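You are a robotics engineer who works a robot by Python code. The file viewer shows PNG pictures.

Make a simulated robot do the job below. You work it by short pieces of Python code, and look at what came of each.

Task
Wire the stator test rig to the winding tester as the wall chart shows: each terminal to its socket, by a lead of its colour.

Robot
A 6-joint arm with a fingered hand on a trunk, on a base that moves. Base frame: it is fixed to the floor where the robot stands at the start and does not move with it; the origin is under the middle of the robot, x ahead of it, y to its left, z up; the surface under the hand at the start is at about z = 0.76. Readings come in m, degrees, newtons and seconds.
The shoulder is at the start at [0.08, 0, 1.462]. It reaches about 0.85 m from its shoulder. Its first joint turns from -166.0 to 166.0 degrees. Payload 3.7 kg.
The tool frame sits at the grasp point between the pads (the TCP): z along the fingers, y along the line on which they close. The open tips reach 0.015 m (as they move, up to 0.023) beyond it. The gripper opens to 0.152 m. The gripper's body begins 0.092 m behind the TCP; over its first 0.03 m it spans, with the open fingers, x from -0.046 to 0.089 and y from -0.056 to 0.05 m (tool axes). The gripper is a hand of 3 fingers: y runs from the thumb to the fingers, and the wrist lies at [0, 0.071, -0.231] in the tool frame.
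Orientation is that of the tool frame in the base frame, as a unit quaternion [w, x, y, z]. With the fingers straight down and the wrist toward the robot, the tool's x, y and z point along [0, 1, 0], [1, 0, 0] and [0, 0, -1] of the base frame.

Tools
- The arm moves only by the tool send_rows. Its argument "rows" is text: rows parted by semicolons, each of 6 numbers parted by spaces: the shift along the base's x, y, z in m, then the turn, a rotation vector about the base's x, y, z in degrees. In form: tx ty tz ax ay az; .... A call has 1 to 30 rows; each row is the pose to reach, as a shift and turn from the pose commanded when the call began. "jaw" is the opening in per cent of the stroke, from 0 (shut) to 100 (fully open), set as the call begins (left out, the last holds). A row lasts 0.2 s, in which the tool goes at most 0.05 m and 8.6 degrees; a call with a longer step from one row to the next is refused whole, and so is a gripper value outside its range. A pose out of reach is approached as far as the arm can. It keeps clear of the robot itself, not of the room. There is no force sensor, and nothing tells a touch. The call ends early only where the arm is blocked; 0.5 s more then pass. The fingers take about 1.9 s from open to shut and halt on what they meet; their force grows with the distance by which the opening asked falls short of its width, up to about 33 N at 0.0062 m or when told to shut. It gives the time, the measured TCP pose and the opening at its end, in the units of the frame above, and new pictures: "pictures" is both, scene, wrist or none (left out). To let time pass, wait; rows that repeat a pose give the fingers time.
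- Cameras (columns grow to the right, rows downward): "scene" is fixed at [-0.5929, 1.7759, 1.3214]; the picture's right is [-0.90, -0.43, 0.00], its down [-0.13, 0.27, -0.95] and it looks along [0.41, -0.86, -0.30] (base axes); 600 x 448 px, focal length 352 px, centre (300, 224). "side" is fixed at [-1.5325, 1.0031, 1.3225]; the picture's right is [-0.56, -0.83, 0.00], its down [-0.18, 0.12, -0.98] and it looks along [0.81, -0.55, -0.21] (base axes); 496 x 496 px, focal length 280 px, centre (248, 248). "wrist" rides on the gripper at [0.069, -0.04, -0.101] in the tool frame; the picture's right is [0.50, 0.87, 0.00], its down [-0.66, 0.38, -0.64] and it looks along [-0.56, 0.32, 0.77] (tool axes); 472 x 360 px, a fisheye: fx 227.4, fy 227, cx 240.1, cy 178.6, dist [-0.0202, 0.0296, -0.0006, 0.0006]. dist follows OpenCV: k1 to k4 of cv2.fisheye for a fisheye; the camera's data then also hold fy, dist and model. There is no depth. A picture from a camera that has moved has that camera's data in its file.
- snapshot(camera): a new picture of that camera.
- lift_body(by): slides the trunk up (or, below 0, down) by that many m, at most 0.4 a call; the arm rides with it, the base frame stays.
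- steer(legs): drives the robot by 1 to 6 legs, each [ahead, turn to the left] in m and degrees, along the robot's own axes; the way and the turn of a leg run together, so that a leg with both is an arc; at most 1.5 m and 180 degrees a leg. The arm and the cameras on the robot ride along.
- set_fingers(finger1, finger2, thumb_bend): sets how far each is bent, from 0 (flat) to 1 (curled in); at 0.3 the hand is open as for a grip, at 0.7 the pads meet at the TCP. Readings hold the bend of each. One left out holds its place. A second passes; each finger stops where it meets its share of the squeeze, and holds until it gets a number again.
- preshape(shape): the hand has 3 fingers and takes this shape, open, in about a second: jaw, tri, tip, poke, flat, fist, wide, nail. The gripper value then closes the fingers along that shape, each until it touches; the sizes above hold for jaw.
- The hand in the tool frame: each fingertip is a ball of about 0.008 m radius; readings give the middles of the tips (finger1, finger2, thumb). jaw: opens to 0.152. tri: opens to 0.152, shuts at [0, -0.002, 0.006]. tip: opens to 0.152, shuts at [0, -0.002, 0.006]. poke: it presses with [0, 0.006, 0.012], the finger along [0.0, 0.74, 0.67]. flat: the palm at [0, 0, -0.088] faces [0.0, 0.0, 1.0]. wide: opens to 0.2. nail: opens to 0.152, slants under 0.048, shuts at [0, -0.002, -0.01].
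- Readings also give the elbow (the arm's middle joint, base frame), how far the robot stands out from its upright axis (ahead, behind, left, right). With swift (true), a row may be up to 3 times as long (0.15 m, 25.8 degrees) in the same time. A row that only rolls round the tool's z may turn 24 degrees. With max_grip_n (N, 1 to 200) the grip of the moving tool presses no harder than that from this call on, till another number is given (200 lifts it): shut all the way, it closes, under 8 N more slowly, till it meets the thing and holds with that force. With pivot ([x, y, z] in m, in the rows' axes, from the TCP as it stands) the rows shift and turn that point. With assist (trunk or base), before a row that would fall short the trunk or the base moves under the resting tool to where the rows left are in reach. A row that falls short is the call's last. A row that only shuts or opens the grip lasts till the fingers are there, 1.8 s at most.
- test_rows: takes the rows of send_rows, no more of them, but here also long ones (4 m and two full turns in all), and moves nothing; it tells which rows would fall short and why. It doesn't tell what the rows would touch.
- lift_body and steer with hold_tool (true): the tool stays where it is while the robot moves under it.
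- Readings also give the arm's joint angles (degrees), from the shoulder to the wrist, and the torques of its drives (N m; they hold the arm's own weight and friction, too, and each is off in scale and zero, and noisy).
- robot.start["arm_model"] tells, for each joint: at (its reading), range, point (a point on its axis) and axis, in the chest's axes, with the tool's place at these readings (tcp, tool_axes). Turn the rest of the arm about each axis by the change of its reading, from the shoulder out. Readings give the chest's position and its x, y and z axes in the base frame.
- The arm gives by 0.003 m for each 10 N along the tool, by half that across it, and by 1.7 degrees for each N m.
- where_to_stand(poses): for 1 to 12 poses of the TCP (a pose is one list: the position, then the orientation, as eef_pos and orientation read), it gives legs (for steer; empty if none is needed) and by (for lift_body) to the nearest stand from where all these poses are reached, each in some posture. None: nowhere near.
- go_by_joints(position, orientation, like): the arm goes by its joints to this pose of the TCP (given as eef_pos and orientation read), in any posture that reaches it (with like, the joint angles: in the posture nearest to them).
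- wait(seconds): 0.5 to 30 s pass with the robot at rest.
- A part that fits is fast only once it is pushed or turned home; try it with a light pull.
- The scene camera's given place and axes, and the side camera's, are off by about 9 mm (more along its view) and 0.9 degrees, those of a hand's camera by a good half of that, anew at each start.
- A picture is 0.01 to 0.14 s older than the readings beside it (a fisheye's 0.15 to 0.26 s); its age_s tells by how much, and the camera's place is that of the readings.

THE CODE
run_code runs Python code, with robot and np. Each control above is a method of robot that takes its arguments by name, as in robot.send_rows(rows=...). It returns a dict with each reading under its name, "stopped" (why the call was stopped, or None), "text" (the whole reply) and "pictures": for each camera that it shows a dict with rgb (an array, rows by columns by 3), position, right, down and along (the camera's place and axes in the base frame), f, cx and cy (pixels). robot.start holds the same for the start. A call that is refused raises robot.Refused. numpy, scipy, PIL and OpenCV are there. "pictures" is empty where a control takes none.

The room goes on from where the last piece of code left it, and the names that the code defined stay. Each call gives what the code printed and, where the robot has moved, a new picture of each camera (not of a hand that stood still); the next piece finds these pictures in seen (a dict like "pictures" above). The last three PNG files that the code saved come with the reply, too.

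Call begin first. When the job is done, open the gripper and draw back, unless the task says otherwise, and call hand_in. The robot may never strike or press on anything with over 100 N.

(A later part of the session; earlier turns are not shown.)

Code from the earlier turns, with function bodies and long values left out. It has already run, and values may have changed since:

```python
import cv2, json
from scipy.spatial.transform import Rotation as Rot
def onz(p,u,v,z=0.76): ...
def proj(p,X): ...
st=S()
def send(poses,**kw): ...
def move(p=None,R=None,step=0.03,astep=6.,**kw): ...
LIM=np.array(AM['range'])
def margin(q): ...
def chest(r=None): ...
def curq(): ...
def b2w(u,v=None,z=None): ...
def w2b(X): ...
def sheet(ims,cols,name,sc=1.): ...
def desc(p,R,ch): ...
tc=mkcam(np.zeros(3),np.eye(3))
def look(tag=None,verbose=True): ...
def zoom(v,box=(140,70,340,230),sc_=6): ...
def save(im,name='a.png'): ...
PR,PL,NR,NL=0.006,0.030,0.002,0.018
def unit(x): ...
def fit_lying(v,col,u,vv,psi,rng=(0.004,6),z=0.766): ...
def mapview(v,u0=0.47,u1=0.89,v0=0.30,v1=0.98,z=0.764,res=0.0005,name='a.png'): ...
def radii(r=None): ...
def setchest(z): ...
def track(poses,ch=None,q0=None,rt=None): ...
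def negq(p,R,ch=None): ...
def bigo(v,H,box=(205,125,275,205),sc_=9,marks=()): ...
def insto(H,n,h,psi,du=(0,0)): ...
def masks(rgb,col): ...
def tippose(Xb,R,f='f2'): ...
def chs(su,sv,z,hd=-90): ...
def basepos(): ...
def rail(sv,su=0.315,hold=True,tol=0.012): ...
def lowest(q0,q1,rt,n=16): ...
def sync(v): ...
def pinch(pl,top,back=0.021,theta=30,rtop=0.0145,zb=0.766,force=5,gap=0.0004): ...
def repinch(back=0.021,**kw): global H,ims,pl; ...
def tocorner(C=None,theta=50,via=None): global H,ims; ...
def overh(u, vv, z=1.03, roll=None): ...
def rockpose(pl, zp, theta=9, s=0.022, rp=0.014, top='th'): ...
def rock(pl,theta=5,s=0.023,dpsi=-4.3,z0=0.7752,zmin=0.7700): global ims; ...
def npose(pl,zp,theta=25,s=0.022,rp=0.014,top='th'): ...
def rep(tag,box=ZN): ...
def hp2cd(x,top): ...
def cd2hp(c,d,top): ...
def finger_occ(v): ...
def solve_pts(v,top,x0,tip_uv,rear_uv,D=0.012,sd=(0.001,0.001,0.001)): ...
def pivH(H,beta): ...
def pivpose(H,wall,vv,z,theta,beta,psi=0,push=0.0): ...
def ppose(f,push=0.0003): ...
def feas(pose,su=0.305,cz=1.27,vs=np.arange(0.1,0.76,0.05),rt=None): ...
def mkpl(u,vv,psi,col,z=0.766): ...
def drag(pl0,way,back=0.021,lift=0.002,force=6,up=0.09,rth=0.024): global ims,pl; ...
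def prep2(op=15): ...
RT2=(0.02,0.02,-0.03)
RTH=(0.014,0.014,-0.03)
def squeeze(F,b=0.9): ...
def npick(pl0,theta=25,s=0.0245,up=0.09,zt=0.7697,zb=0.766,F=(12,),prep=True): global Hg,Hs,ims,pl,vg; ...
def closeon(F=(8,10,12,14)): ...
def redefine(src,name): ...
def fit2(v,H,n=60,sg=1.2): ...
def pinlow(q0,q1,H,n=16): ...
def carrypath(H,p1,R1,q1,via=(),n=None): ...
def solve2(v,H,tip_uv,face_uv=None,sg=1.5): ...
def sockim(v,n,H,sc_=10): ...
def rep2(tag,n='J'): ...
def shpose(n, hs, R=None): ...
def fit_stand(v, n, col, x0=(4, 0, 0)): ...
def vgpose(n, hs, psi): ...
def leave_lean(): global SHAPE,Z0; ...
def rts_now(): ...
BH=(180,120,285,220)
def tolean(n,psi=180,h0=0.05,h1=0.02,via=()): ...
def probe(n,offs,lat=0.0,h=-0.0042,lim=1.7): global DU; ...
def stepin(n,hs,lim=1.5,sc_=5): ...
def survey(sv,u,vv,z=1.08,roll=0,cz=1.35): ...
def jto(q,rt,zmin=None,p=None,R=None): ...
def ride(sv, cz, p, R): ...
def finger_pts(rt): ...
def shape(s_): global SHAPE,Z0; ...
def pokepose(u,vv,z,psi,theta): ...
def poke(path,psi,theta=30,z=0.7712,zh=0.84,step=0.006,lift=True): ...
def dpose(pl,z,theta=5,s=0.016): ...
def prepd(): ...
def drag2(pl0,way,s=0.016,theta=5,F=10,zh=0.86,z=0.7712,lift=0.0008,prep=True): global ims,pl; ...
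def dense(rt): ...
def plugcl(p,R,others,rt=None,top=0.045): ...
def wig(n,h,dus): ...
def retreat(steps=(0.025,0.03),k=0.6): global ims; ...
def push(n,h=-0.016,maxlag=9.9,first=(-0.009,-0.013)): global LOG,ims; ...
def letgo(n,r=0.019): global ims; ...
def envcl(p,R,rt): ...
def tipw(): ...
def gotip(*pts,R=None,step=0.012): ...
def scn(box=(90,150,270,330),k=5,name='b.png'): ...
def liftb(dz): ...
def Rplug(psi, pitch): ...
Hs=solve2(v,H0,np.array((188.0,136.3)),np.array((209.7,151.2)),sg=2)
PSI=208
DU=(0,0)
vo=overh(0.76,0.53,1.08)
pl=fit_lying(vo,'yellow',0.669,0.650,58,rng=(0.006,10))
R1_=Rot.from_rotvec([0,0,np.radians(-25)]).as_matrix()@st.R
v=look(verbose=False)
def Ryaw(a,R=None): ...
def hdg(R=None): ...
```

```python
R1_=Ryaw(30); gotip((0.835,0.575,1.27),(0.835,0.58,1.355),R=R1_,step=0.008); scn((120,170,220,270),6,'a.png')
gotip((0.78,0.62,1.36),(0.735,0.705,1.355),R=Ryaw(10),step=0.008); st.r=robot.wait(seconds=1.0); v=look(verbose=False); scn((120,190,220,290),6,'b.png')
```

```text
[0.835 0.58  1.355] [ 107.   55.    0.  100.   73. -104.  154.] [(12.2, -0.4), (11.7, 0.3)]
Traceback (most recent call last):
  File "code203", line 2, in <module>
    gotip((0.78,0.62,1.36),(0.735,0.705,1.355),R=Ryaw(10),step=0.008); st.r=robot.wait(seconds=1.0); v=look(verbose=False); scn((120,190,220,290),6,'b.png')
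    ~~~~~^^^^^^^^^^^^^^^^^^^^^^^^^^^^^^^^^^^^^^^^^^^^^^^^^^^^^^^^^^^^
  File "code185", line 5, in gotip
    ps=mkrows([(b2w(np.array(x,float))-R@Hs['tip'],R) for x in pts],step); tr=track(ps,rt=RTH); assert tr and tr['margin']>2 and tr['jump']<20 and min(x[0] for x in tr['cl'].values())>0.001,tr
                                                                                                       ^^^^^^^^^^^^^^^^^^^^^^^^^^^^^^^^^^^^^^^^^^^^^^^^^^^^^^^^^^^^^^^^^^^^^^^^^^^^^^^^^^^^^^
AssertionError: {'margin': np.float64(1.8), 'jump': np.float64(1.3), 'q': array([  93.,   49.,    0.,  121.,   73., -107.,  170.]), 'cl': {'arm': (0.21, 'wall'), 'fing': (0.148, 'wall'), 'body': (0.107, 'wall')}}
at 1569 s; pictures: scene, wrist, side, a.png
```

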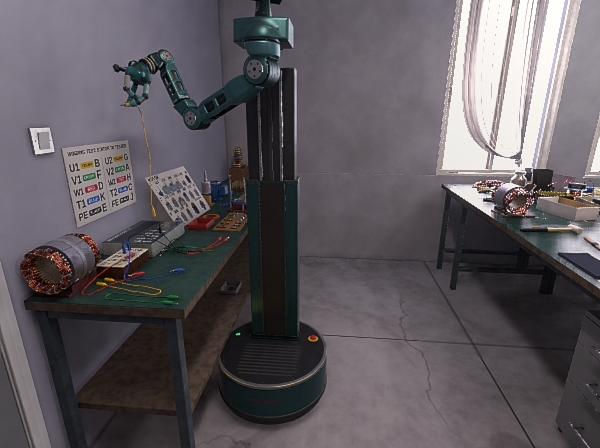

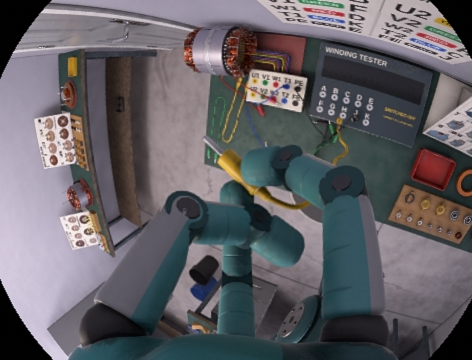

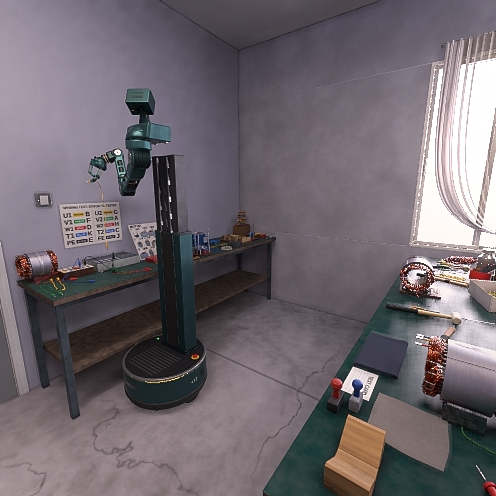

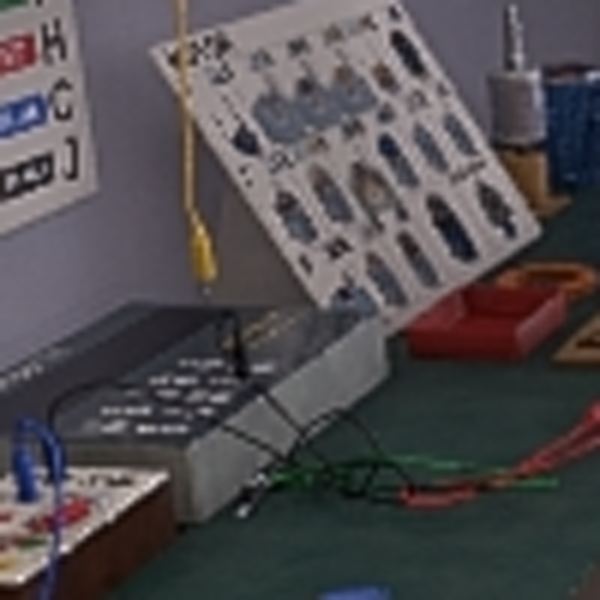

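```python
gotip((0.78,0.60,1.335),(0.735,0.705,1.27),R=Ryaw(8),step=0.008); st.r=robot.wait(seconds=1.0); v=look(verbose=False); scn((120,190,220,290),6,'b.png'); save(zoom(v,(200,70,380,220),5),'a.png')
```

```text
[0.735 0.705 1.27 ] [  93.   34.    0.  124.   68. -102.  158.] [(12.2, -0.4), (10.9, -0.8)]
at 1578 s; pictures: scene, wrist, side, b.png, a.png
```

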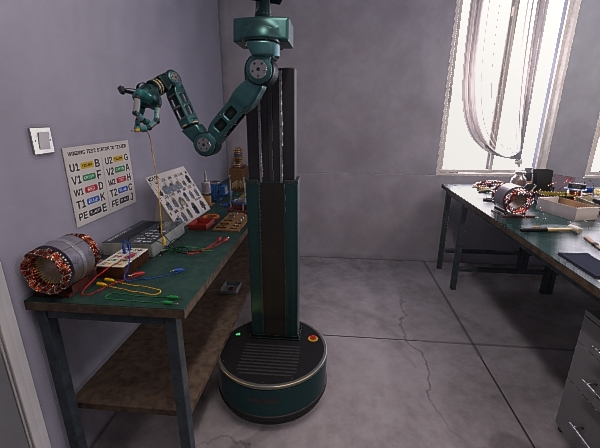

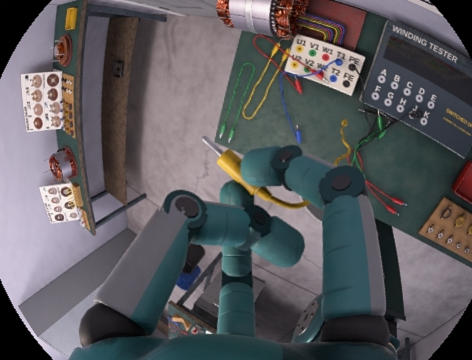

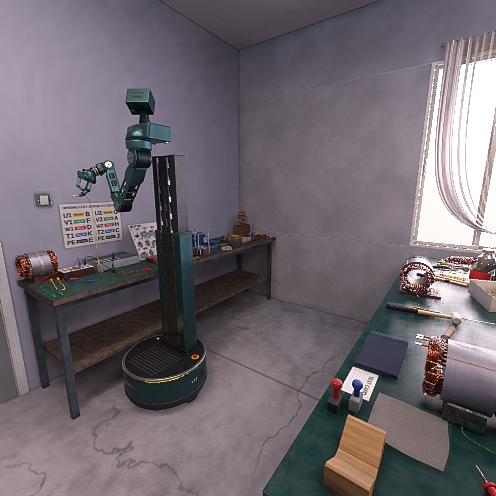

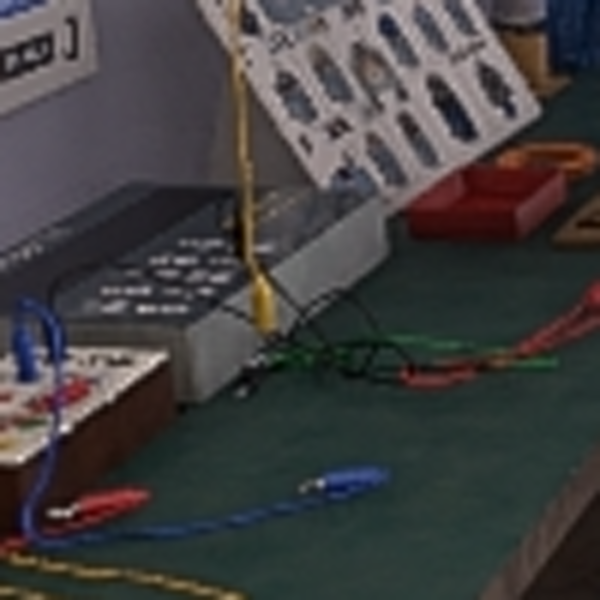

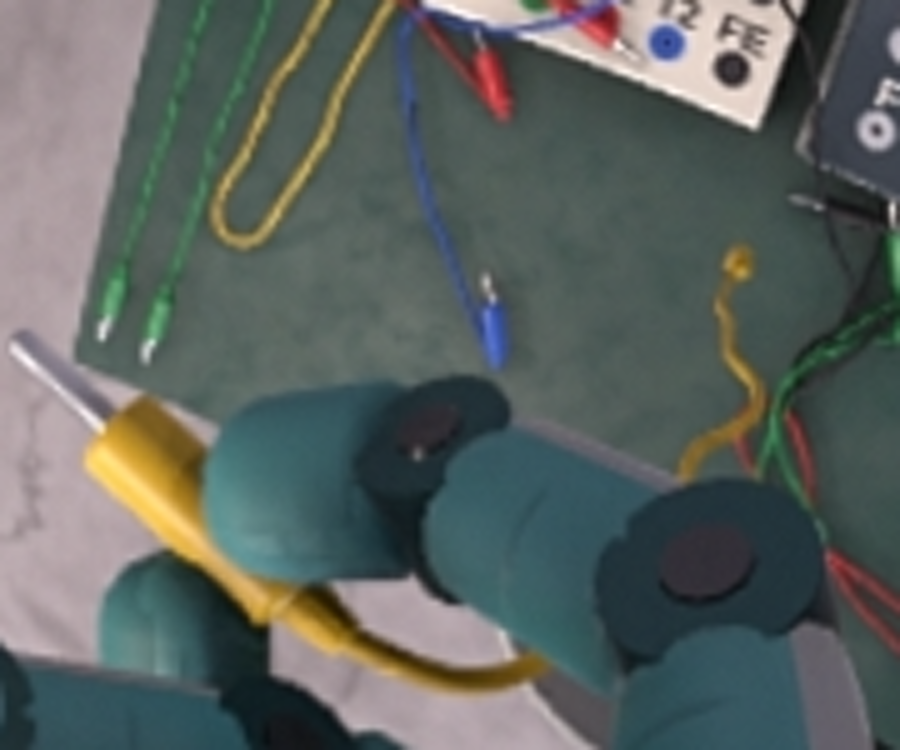

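```python
P=w2b(onz(v['cam'],347.5,122.5,0.85)); print(P); T=tipw()+[0.69-P[0],0.672-P[1],0]; print(T)
gotip((T[0],T[1],1.255),step=0.006); st.r=robot.wait(seconds=0.7)
gotip((T[0],T[1],1.217),T*[1,1,0]+[-0.018,-0.034,1.20],T*[1,1,0]+[-0.04,-0.08,1.17],T*[1,1,0]+[-0.05,-0.125,1.12],step=0.007); v=look(verbose=False); mapview(v,u0=0.52,u1=0.82,v0=0.45,v1=0.80,res=0.0005); scn((120,190,220,290),6,'b.png')
```

```text
[0.71954177 0.6023038  0.85      ]
[0.70545823 0.7746962  1.27      ]
[0.705 0.775 1.255] [ 80.  30.   0. 129.  57. -99. 161.] [(12.1, -0.4), (10.9, -0.8)]
[0.655 0.65  1.12 ] [ 104.    5.    0.  128.   73. -101.  133.] [(12.1, -0.4), (10.9, -0.8)]
at 1591 s; pictures: scene, wrist, side, a.png, b.png
```

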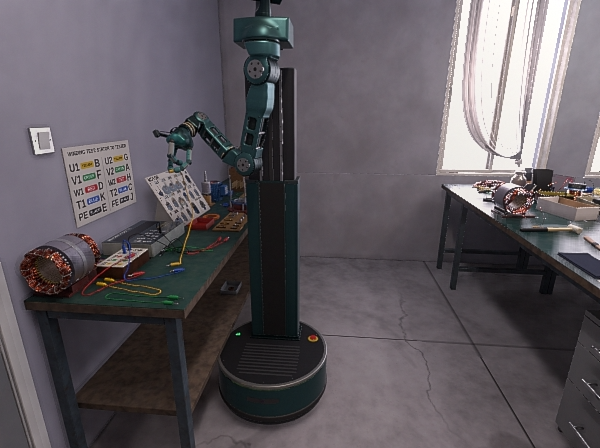

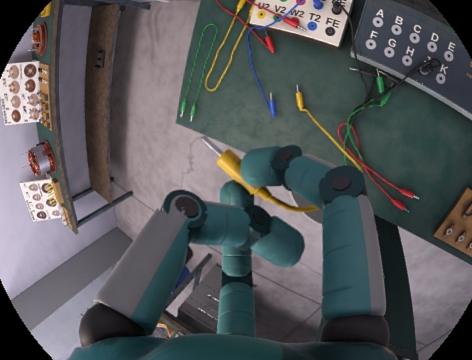

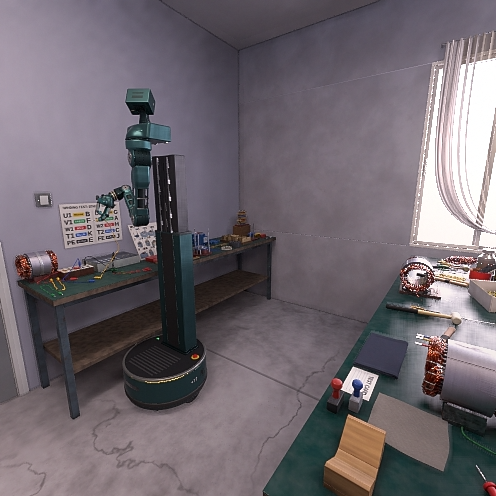

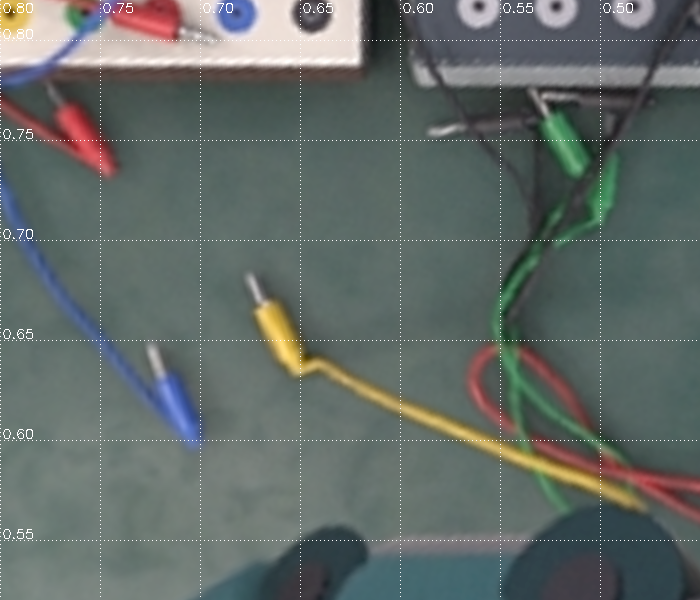

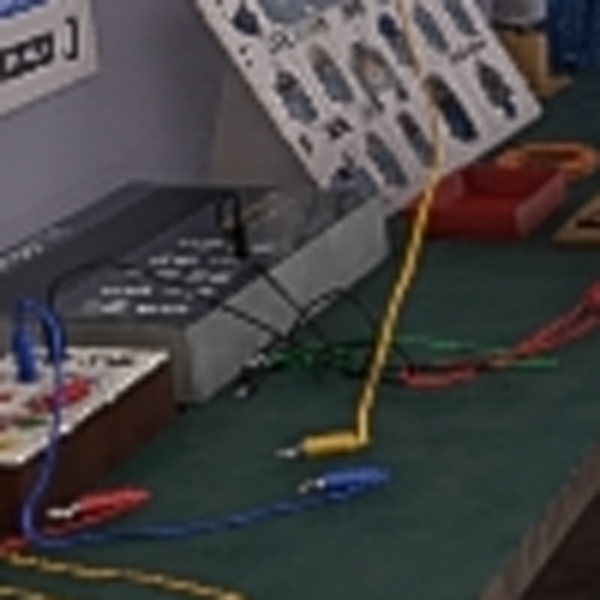

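```python
def reor(tip,psi,pitch=90,via=()):
    R=Rplug(psi,pitch); p=b2w(*tip)-R@Hs['tip']; q=negq(p,R); assert q is not None and margin(q)>2,desc(p,R,chest())
    ps=carrypath(Hs,p,R,q,via); tr=track(ps,rt=RTH); assert tr and tr['margin']>1.5 and tr['jump']<20 and min(x[0] for x in tr['cl'].values())>0.002,tr
    send(ps); print(tipw().round(3),curq().round(),radii()[:2])
gotip((0.64,0.60,1.05),(0.65,0.58,1.0)); scn((120,190,220,290),6,'a.png')
for psi in (90,120,150,190): print(psi,[desc(b2w(0.68,0.54,0.95)-Rplug(psi,pi_)@Hs['tip'],Rplug(psi,pi_),chest()) for pi_ in (30,60,90)])
```

```text
[0.65 0.58 1.  ] [ 118.    1.    0.  105.   73. -104.  102.] [(12.1, -0.4), (10.9, -0.8)]
90 ['50,-113,92 e89', '19,-111,103 e98', '-10,-107,113 e82']
120 ['-', '-', '-12,-107,84 e99']
150 ['-', '-', '-10,-102,51 e113']
190 ['-', '-', '0,-95,-7 e120']
at 1594 s; pictures: scene, wrist, side, a.png
```

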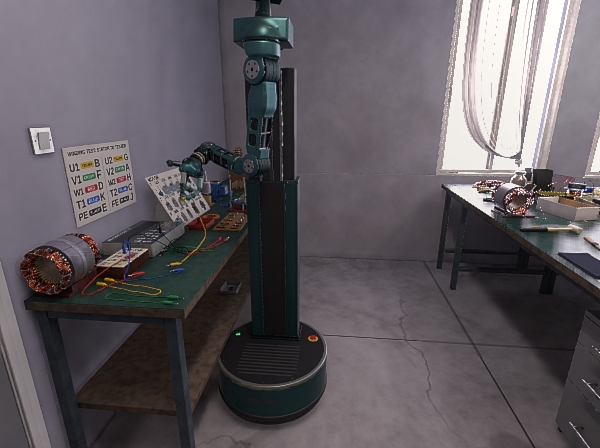

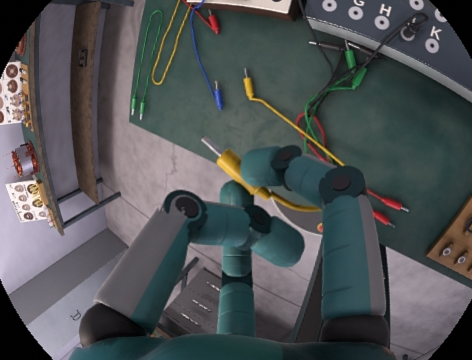

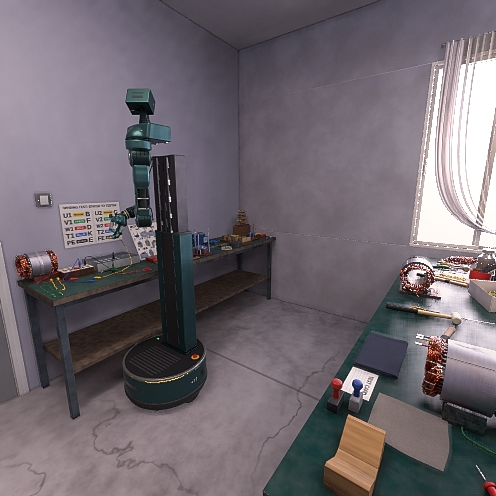

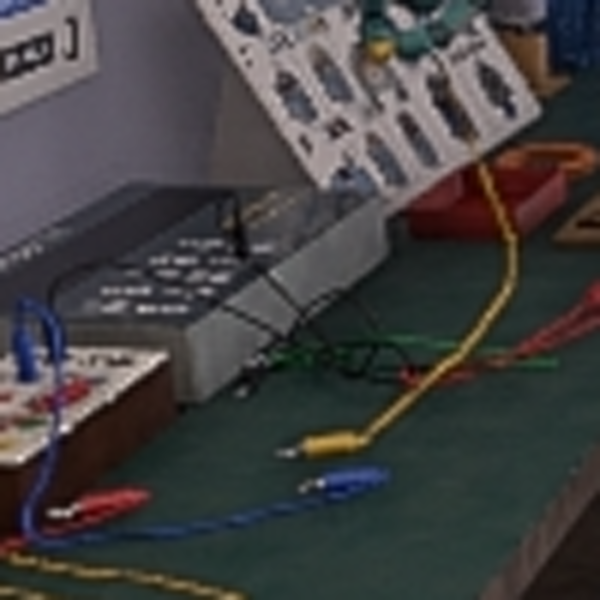

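```python
gotip((0.68,0.56,0.98)); liftb(-0.06); print(plugcl(*insto(Hs,'B',-0.02,180),['J','PE']))
reor((0.74,0.55,0.91),140); v=look(verbose=False); Hs=fit2(v,Hs,n=60); save(bigo(v,Hs,BH,6),'a.png'); scn((120,190,220,290),6,'b.png')
```

```text
[0.68 0.56 0.98] [ 119.    7.    0.   94.   72. -103.   96.] [(12.1, -0.4), (10.9, -0.8)]
chest 1.42 [0.68  0.56  0.921] [(12.1, -0.4), (10.9, -0.8)]
{'J': np.float64(18.2), 'PE': np.float64(51.2)}
Traceback (most recent call last):
  File "code207", line 2, in <module>
    reor((0.74,0.55,0.91),140); v=look(verbose=False); Hs=fit2(v,Hs,n=60); save(bigo(v,Hs,BH,6),'a.png'); scn((120,190,220,290),6,'b.png')
    ~~~~^^^^^^^^^^^^^^^^^^^^^^
  File "code206", line 3, in reor
    ps=carrypath(Hs,p,R,q,via); tr=track(ps,rt=RTH); assert tr and tr['margin']>1.5 and tr['jump']<20 and min(x[0] for x in tr['cl'].values())>0.002,tr
                                                            ^^^^^^^^^^^^^^^^^^^^^^^^^^^^^^^^^^^^^^^^^^^^^^^^^^^^^^^^^^^^^^^^^^^^^^^^^^^^^^^^^^^^^^^^
AssertionError: {'margin': np.float64(0.6), 'jump': np.float64(4.5), 'q': array([  68.,    9.,    0.,  101.,  -12., -105.,   61.]), 'cl': {'arm': (0.182, 'mchart'), 'fing': (0.132, 'tester'), 'body': (0.165, 'rig')}}
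at 1596 s; pictures: scene, wrist, side
```

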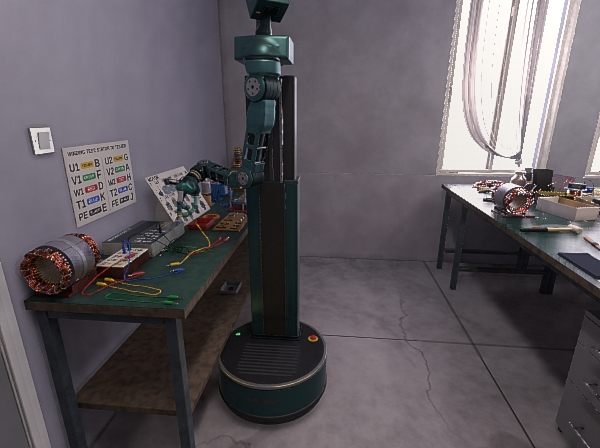

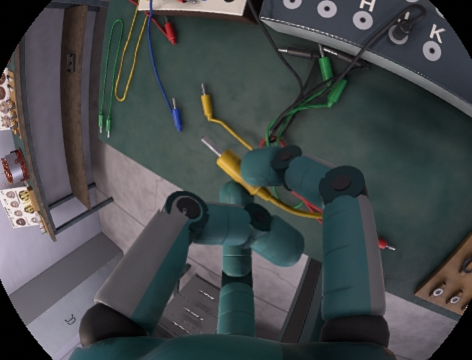

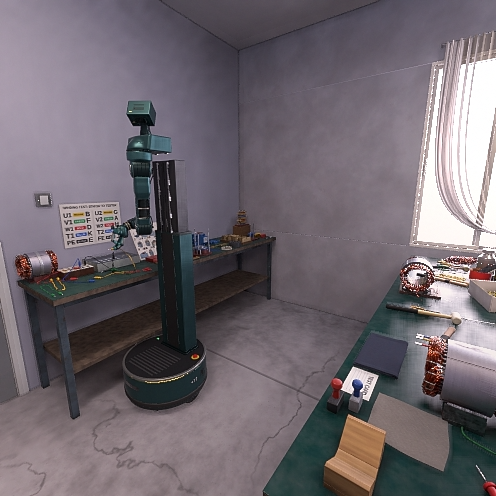

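```python
gotip((0.69,0.56,0.885)); reor((0.74,0.55,0.875),150); v=look(verbose=False); Hs=fit2(v,Hs,n=60); save(bigo(v,Hs,BH,6),'a.png'); scn((120,190,220,290),6,'b.png')
```

```text
[0.69  0.56  0.885] [117.   8.   0.  84.  70. -99.  89.] [(12.1, -0.4), (10.9, -0.8)]
[0.74  0.55  0.875] [ 70.   4.   0.  99. -10. -97.  50.] [(12.1, -0.4), (10.9, -0.8)]
held [-13.1  -0.   28.1  55.3   1.1] 10 [(12.1, -0.4), (10.9, -0.8)]
at 1603 s; pictures: scene, wrist, side, a.png, b.png
```

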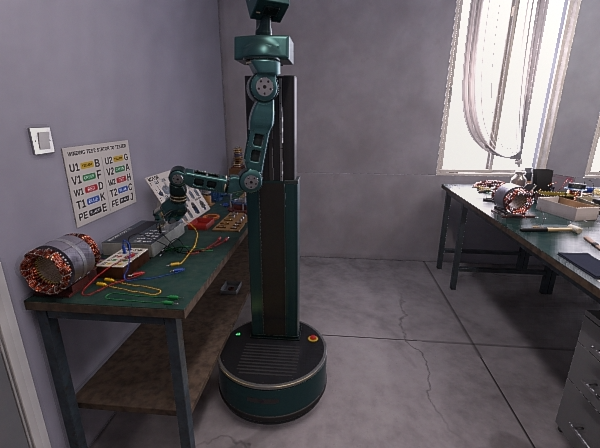

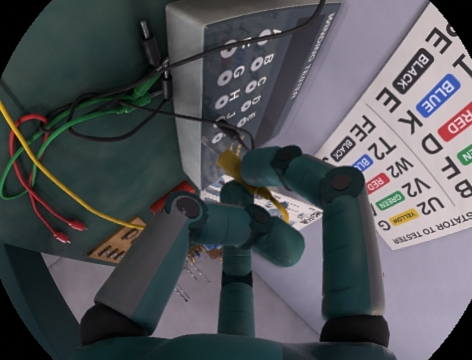

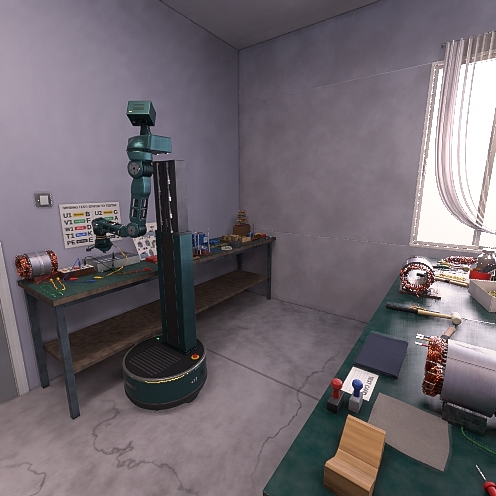

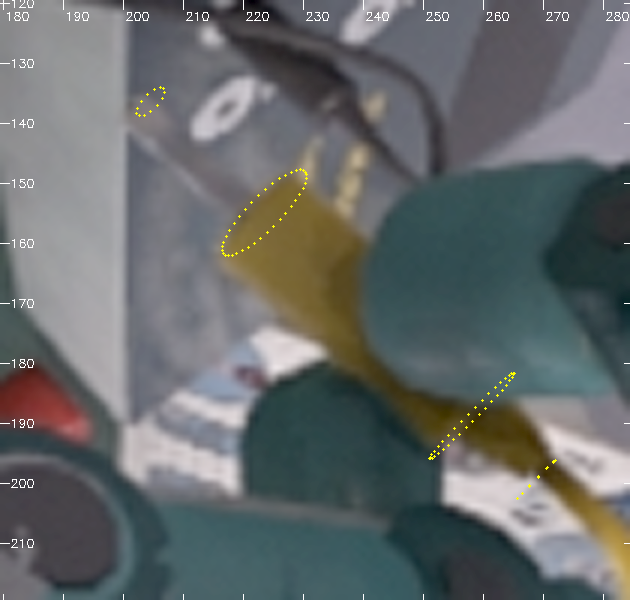

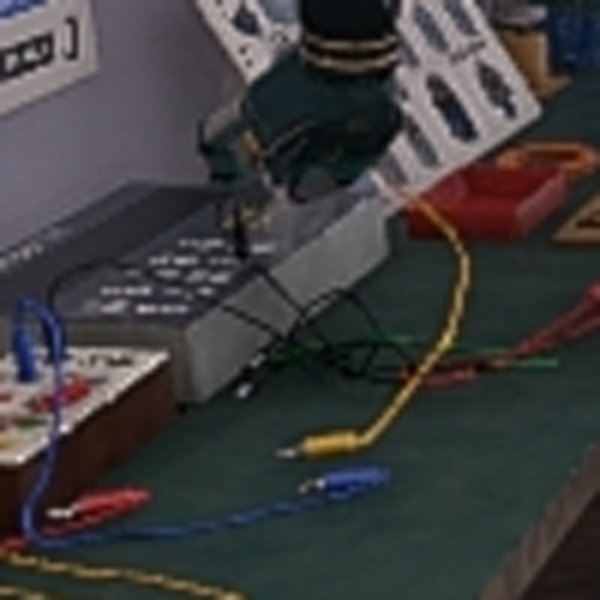

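```python
def over(n,h0=0.04,via=()):
    global v,DU
    DU=np.zeros(2); tolean(n,PSI,h0=h0,h1=0.018,via=via); v=look()
    if v['nf']>=5: sync(v)
    r_=radii(); print(r_); assert r_[0][0]+r_[1][0]>20,'lost'
    move(*insto(Hs,n,0.005,PSI),step=0.004); v=look()
    if v['nf']>=5: sync(v)
    save(sockim(v,n,Hs,11),'a.png')
BI=np.array((185,120,260,195)); setchest(1.37); PSI=180; over('B')
```

```text
10 {'margin': np.float64(9.5), 'jump': np.float64(5.8), 'q': array([ 87.,  13.,   0.,  83.,  -2., -81.,   4.]), 'cl': {'arm': (0.182, 'tester'), 'fing': (0.014, 'tester'), 'body': (0.054, 'tester')}}
loc n=17 med px 0.06 true-cmd mm [-1.3 -0.9 -0.7] deg [ 0.01 -0.01 -0.13] true-read [-0.4 -1.1 -0.3]
[(12.1, -0.4), (10.9, -0.8), (-29.0, -39.8)]
loc n=14 med px 0.07 true-cmd mm [0.2 0.1 0.5] deg [-0.04  0.   -0.23] true-read [ 0.6 -1.   0.2]
at 1608 s; pictures: scene, wrist, side, a.png
```

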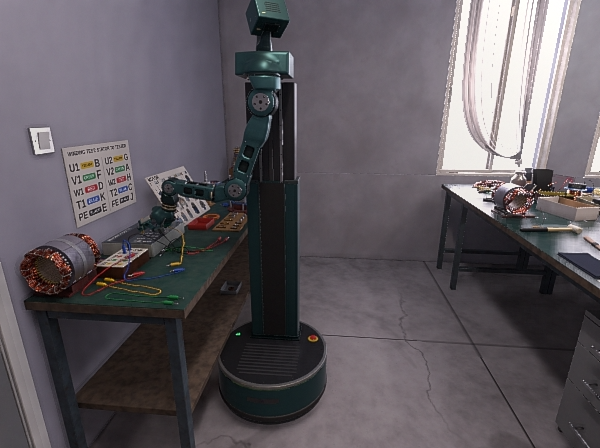

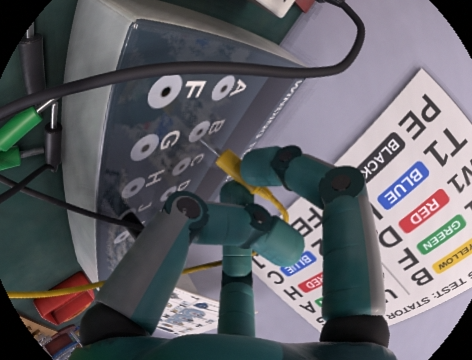

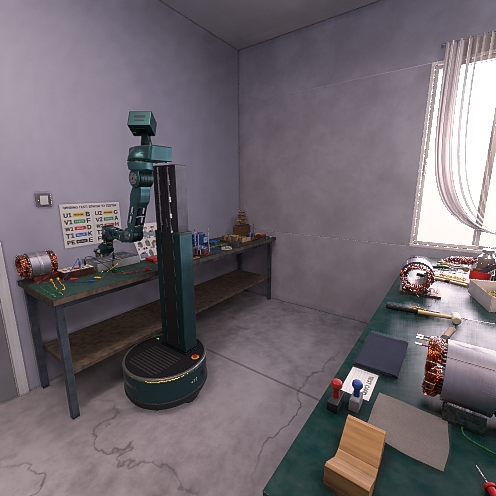

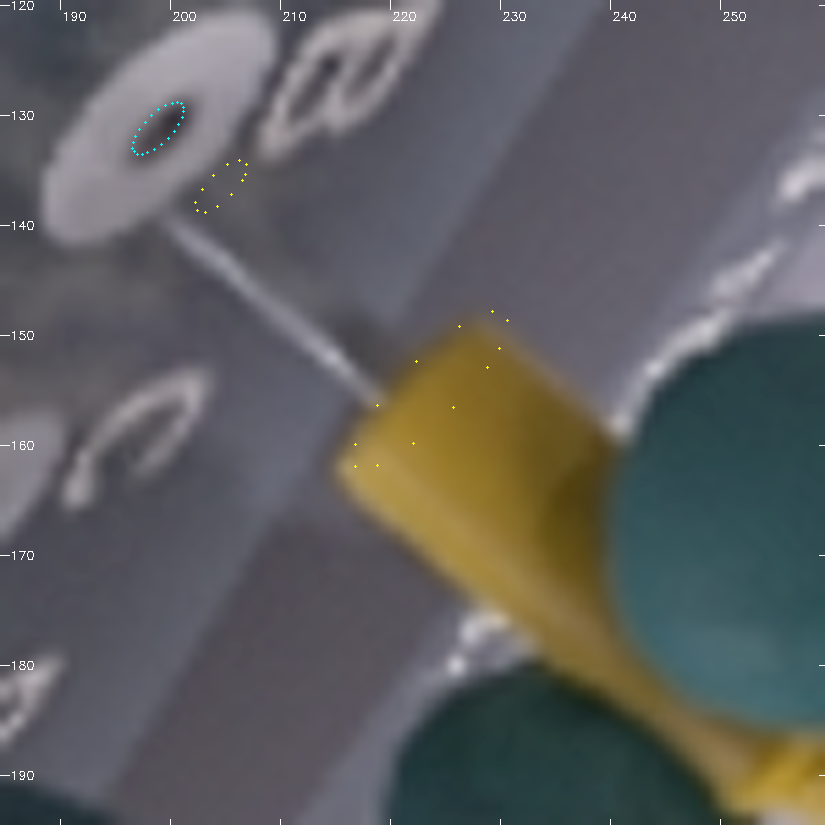

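```python
def enh(v,box=(190,125,235,170),k=18,name='a.png',H=None):
    im=v['rgb'][box[1]:box[3],box[0]:box[2]].astype(np.float32); g=im.mean(2); lo,hi=np.percentile(g,2),np.percentile(g,85)
    im=np.clip((im-lo)/(hi-lo),0,1)*255; im=cv2.resize(im,None,fx=k,fy=k,interpolation=cv2.INTER_CUBIC).clip(0,255).astype(np.uint8)
    f=lambda uv:tuple(int(round(t)) for t in (np.array(uv)-box[:2]+0.5)*k-0.5)
    for x in range(box[0],box[2],5): cv2.putText(im,str(x),(f((x,0))[0]+2,12),0,0.4,(0,255,0)); cv2.line(im,(f((x,0))[0],0),(f((x,0))[0],8),(0,255,0))
    for y in range(box[1],box[3],5): cv2.putText(im,str(y),(10,f((0,y))[1]+4),0,0.4,(0,255,0)); cv2.line(im,(0,f((0,y))[1]),(8,f((0,y))[1]),(0,255,0))
    if H is not None:
        a=np.linspace(0,2*np.pi,24); c,d=H['c'],H['d']; n_=unit(np.cross(d,[1,0,0.])); m=np.cross(d,n_)
        for s_,r_ in((NL,NR),(0,PR),(NL/2,NR)):
            for uv in proj(tc,c+d*s_+r_*(np.outer(np.cos(a),n_)+np.outer(np.sin(a),m))): cv2.circle(im,f(uv),1,(255,0,0),-1)
    save(im,name)
Hs=solve2(v,dict(Hs,x=Hs['x']+[0,0,0,3,0]),np.array((201.5,138.0)),np.array((222.2,155.6)),sg=1.5); enh(v,H=Hs)
```

```text
held [-13.3   0.   27.3  59.1   0.5]
at 1608 s; pictures: a.png
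```

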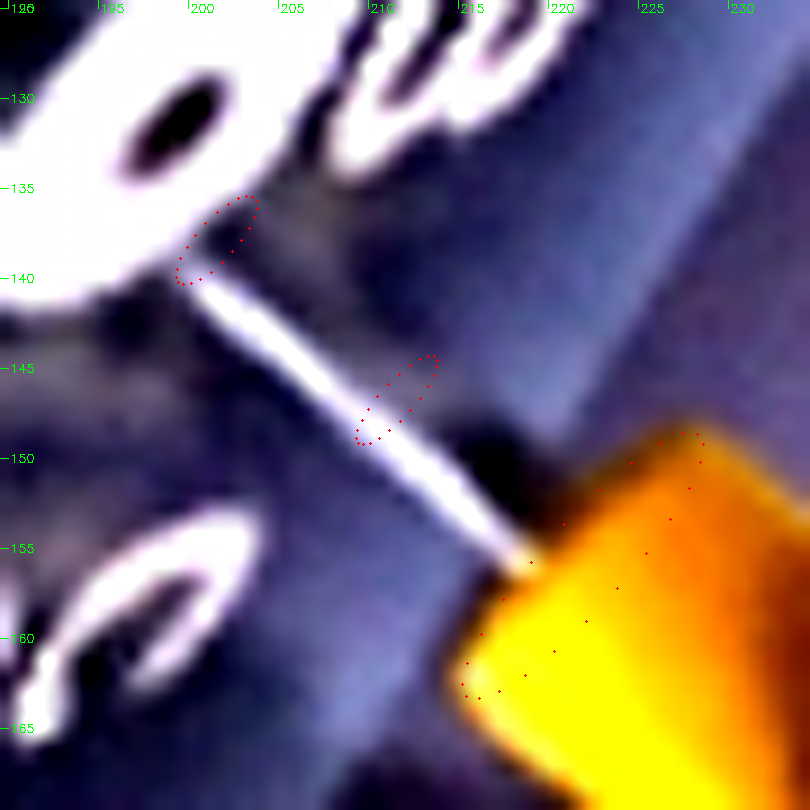

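```python
print(envcl(*insto(Hs,'B',-0.020,PSI),RTH)); move(*insto(Hs,'B',0.005,PSI),step=0.003,astep=2); v=look(); sync(v)
v=probe('B',(0,1.1,-1.1,2.2,-2.2)); print(DU); ims=[sockim(v,'B',Hs,6)]
if DU is not None: stepin('B',(-0.009,),2,6)
sheet(ims,2,'a.png')
```

```text
{'tester': -3}
loc n=13 med px 0.10 true-cmd mm [-0.  -0.1  0.6] deg [ 0.16 -0.1   0.27] true-read [-0.6 -1.7  0.6]
off 0 [ 0.7 -0.   3.6] 8 5.94
off 1.1 [ 0.9 -0.6  0.2] 7 9.63
[ 0.00091352 -0.00061276]
-0.009 [ 1.  -0.5  2.4] 6 [6.98, -0.81, 3.91] [(12.1, -0.4), (10.9, -0.8), (-29.0, -39.8)]
at 1618 s; pictures: scene, wrist, side, a.png
```

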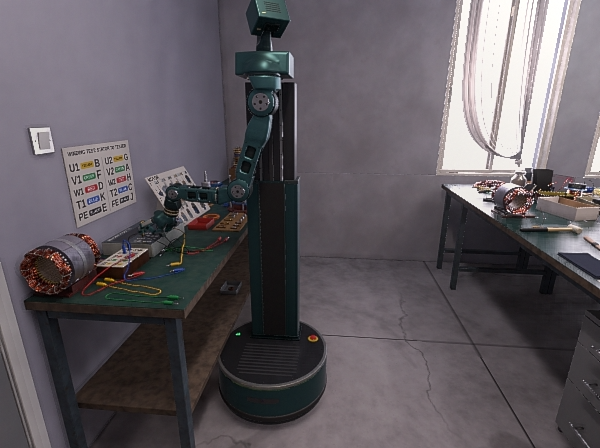

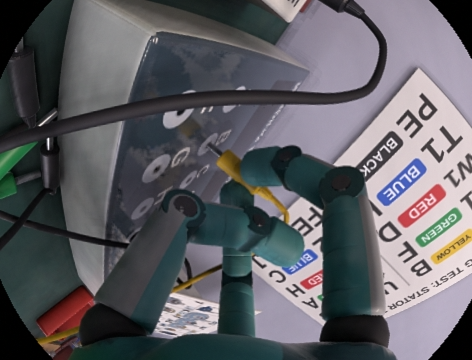

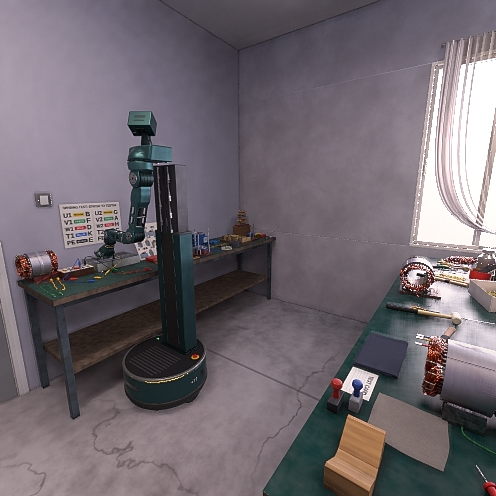

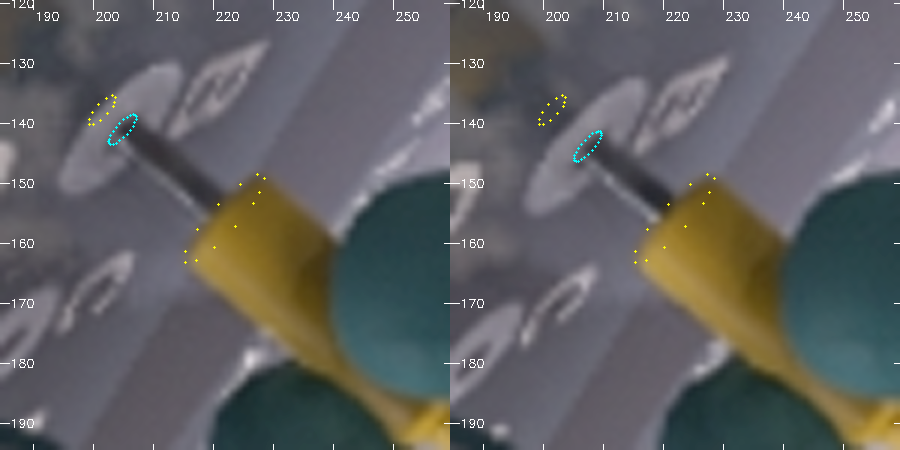

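```python
def pivotH(H,dp):
    tp=np.array(st.r['fingertips'])[:2].mean(0); Q=H['c']+H['d']*((tp-H['c'])@H['d'])
    ax=unit(np.cross(H['d'],[0,0,1.])); M=Rot.from_rotvec(ax*np.radians(dp)).as_matrix()
    c=Q+M@(H['c']-Q); d=M@H['d']; x=cd2hp(c,d,'th'); return dict(H,x=x,c=c,d=d,tip=c+d*NL)
ims=[]; stepin('B',(-0.012,),9,6)
for i in range(2):
    Hs=pivotH(Hs,4); move(*insto(Hs,'B',-0.012,PSI,DU),step=0.002,astep=1.5); stepin('B',(-0.012,),9,6)
print(Hs['x'].round(1),envcl(*insto(Hs,'B',-0.020,PSI),RTH)); sheet(ims,3,'a.png')
```

```text
-0.012 [ 0.5 -0.4  2.4] 5 [7.93, -0.65, 3.68] [(12.1, -0.4), (10.9, -0.8), (-29.0, -39.8)]
-0.012 [ 0.8 -0.9  0.2] 4 [7.3, -0.16, 3.63] [(12.1, -0.4), (10.9, -0.8), (-29.0, -39.8)]
-0.012 [ 0.3 -0.   0.5] 10 [8.05, -0.75, 4.16] [(12.1, -0.4), (10.9, -0.8), (-29.0, -39.8)]
[-12.5   0.   29.1  51.1   0.5] {'tester': 4}
at 1623 s; pictures: scene, wrist, side, a.png
```

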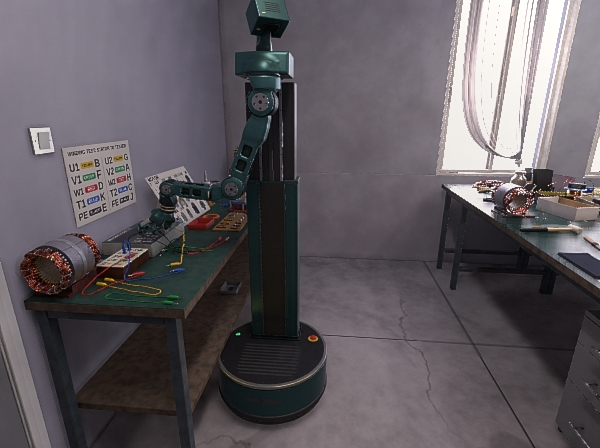

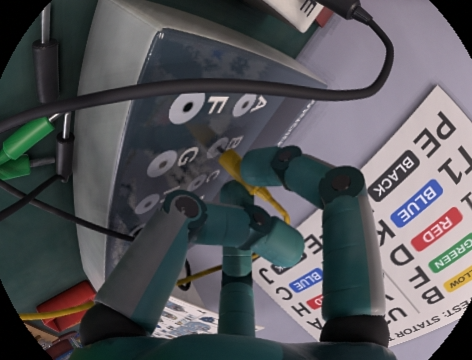

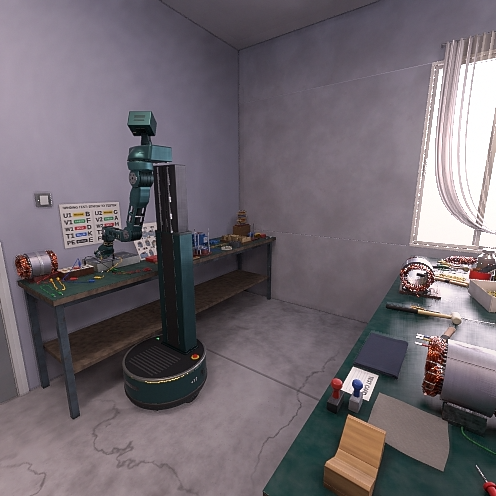

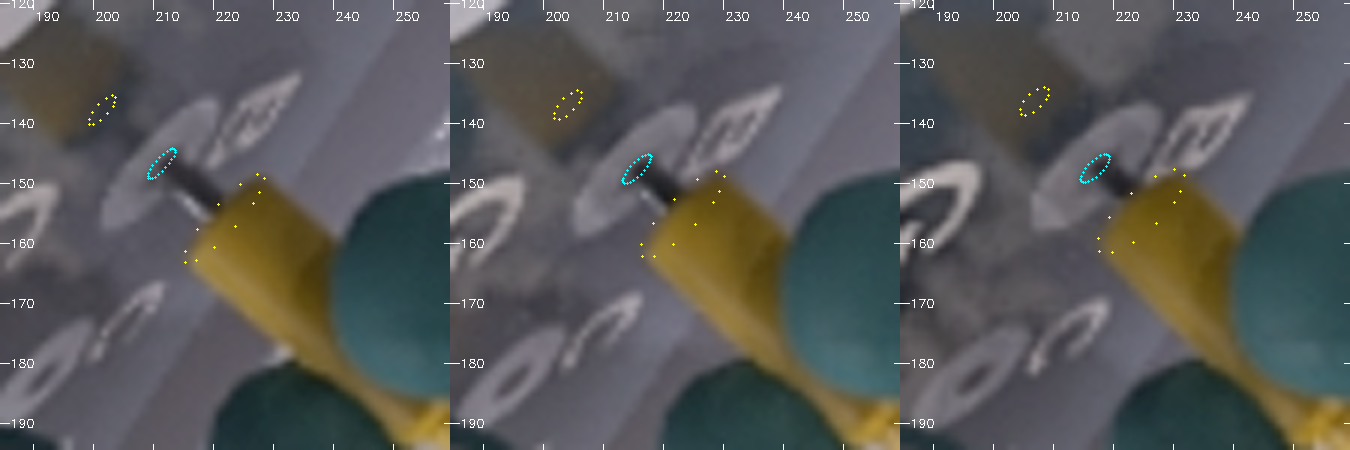

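```python
ck=push('B',h=-0.016,first=())
```

```text
-0.016 lag [ 0.7 -0.   3.9] depth -12.1 nf 8 tq 7.4 [(12.1, -0.4), (10.9, -0.8)]
-0.018 lag [ 0.  -0.   4.3] depth -13.7 nf 7 tq 6.3 [(12.1, -0.4), (10.9, -0.8)]
-0.020 lag [0.3 0.2 5.2] depth -14.8 nf 5 tq 4.6 [(11.3, -0.1), (10.9, -0.8)]
-0.022 lag [-0.2  0.8  6.9] depth -15.1 nf 4 tq 4.9 [(11.3, -0.1), (10.9, -0.8)]
-0.024 lag [-0.1  0.7  5.6] depth -18.4 nf 2 tq 6.3 [(11.3, -0.1), (10.9, -0.8)]
click
at 1628 s; pictures: scene, wrist, side, a.png
```

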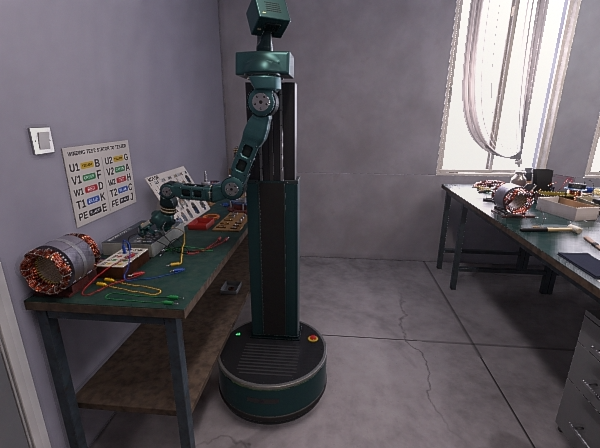

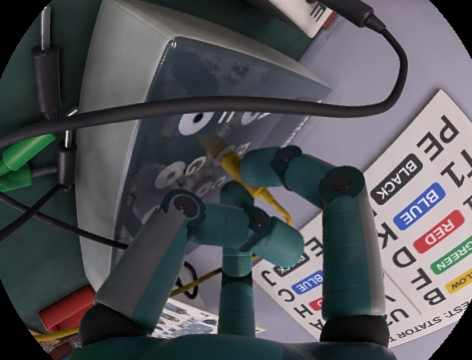

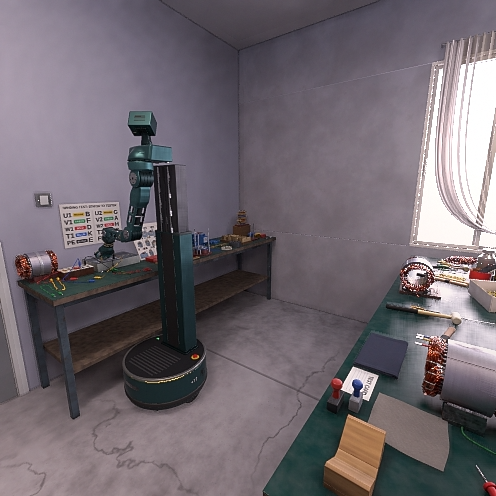

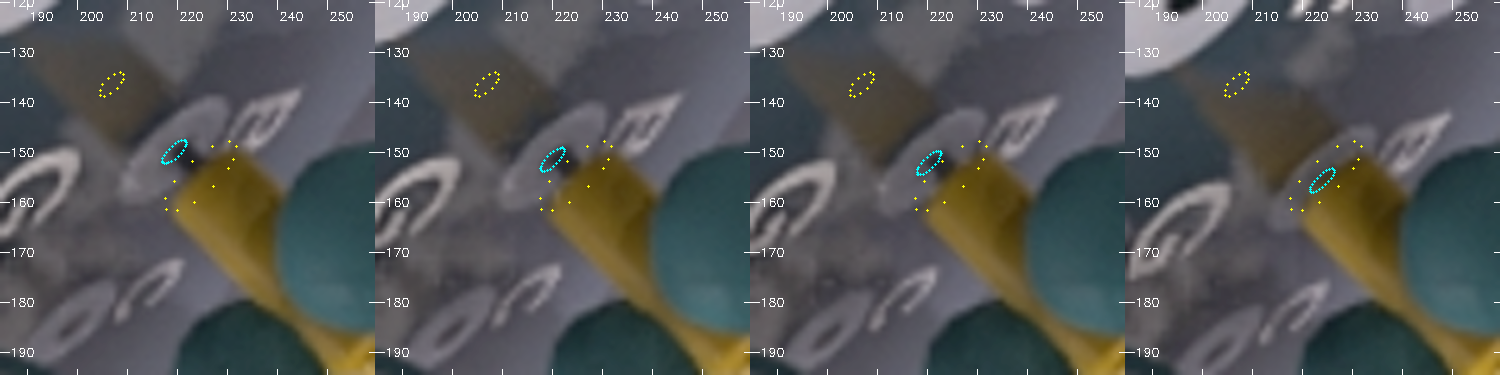

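```python
def home(n,dh=0.002):
    global ims
    h=LOG[-1][0]-dh; move(*insto(Hs,n,h,PSI,DU),step=0.002); v=look(verbose=False); e=w2b(v['p']-v['cp'])*1000; LOG.append((h,e[2],h*1000+e[2])); print('home',np.round(LOG[-1],3),v['nf']); return sockim(v,n,Hs,9)
save(home('B'),'a.png'); letgo('B')
```

```text
home [ -0.026   6.41  -19.59 ] 2
at 1636 s; pictures: scene, wrist, side, a.png, b.png
```

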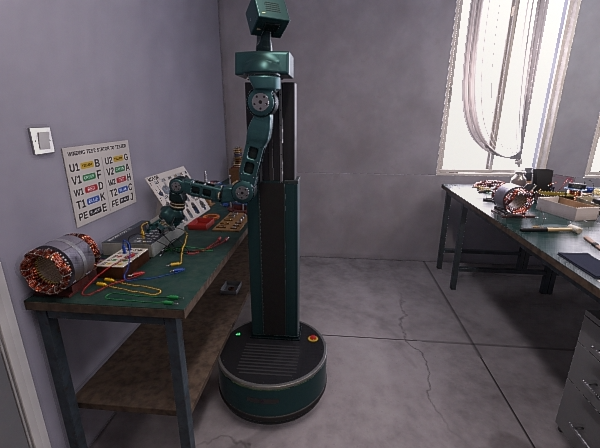

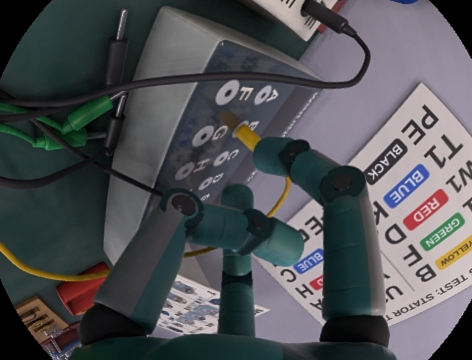

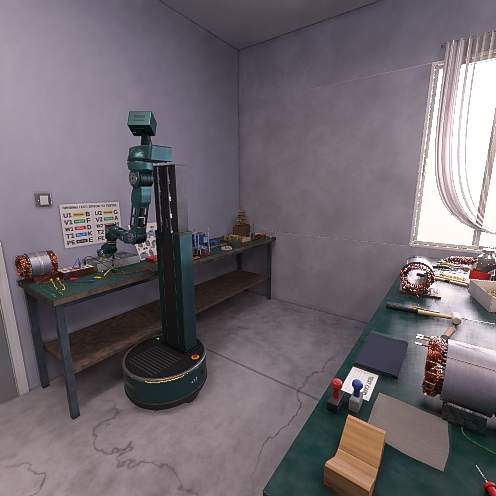

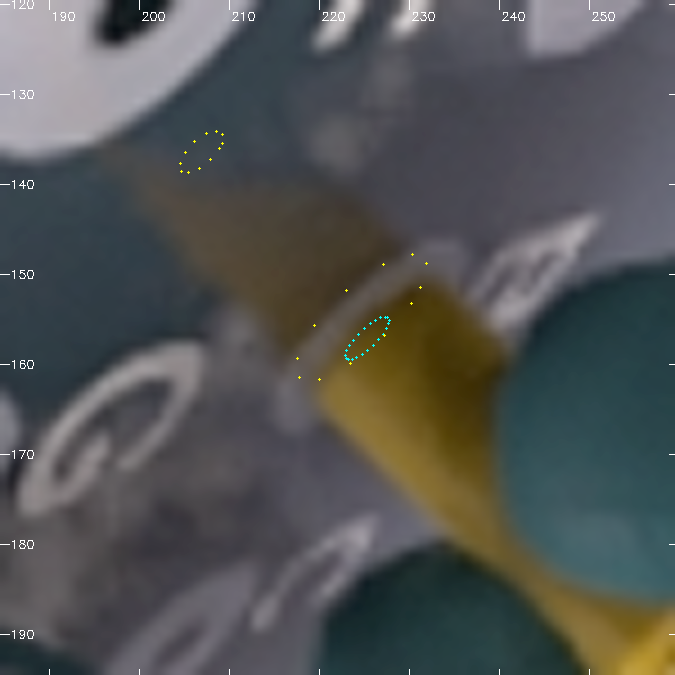

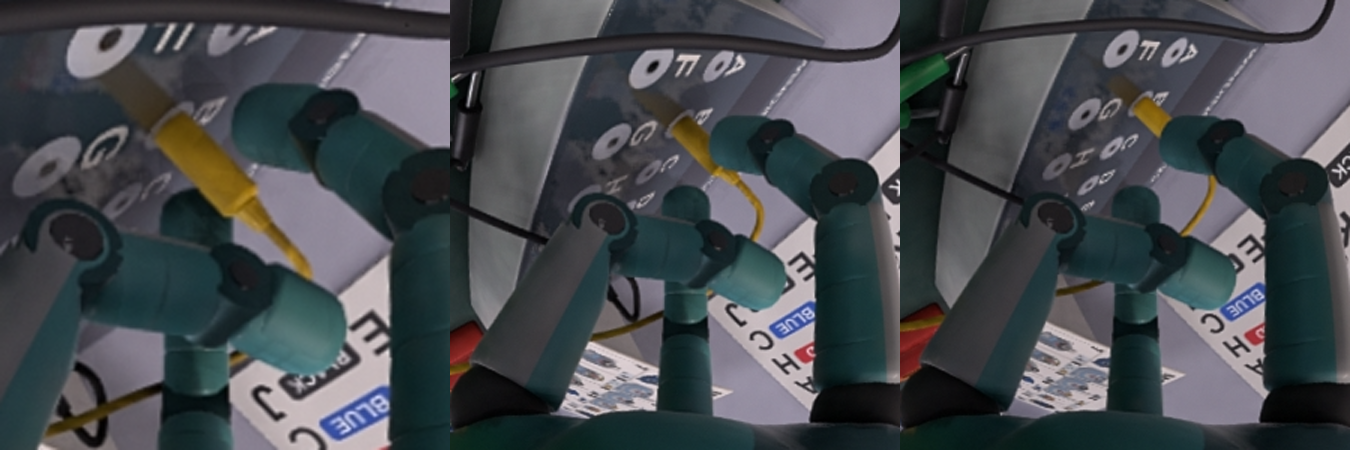

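```python
move(st.p+b2w(-0.03,0.022,0.012),step=0.008); v=look(verbose=False); i1=zoom(v,(60,40,400,340),2)
move(st.p+b2w(0,0.005,0.05),step=0.012); v=look(verbose=False); sheet([i1,zoom(v,(60,40,400,340),2)],2,'a.png'); scn((120,190,220,290),6,'b.png')
```

```text
at 1640 s; pictures: scene, wrist, side, a.png, b.png
```

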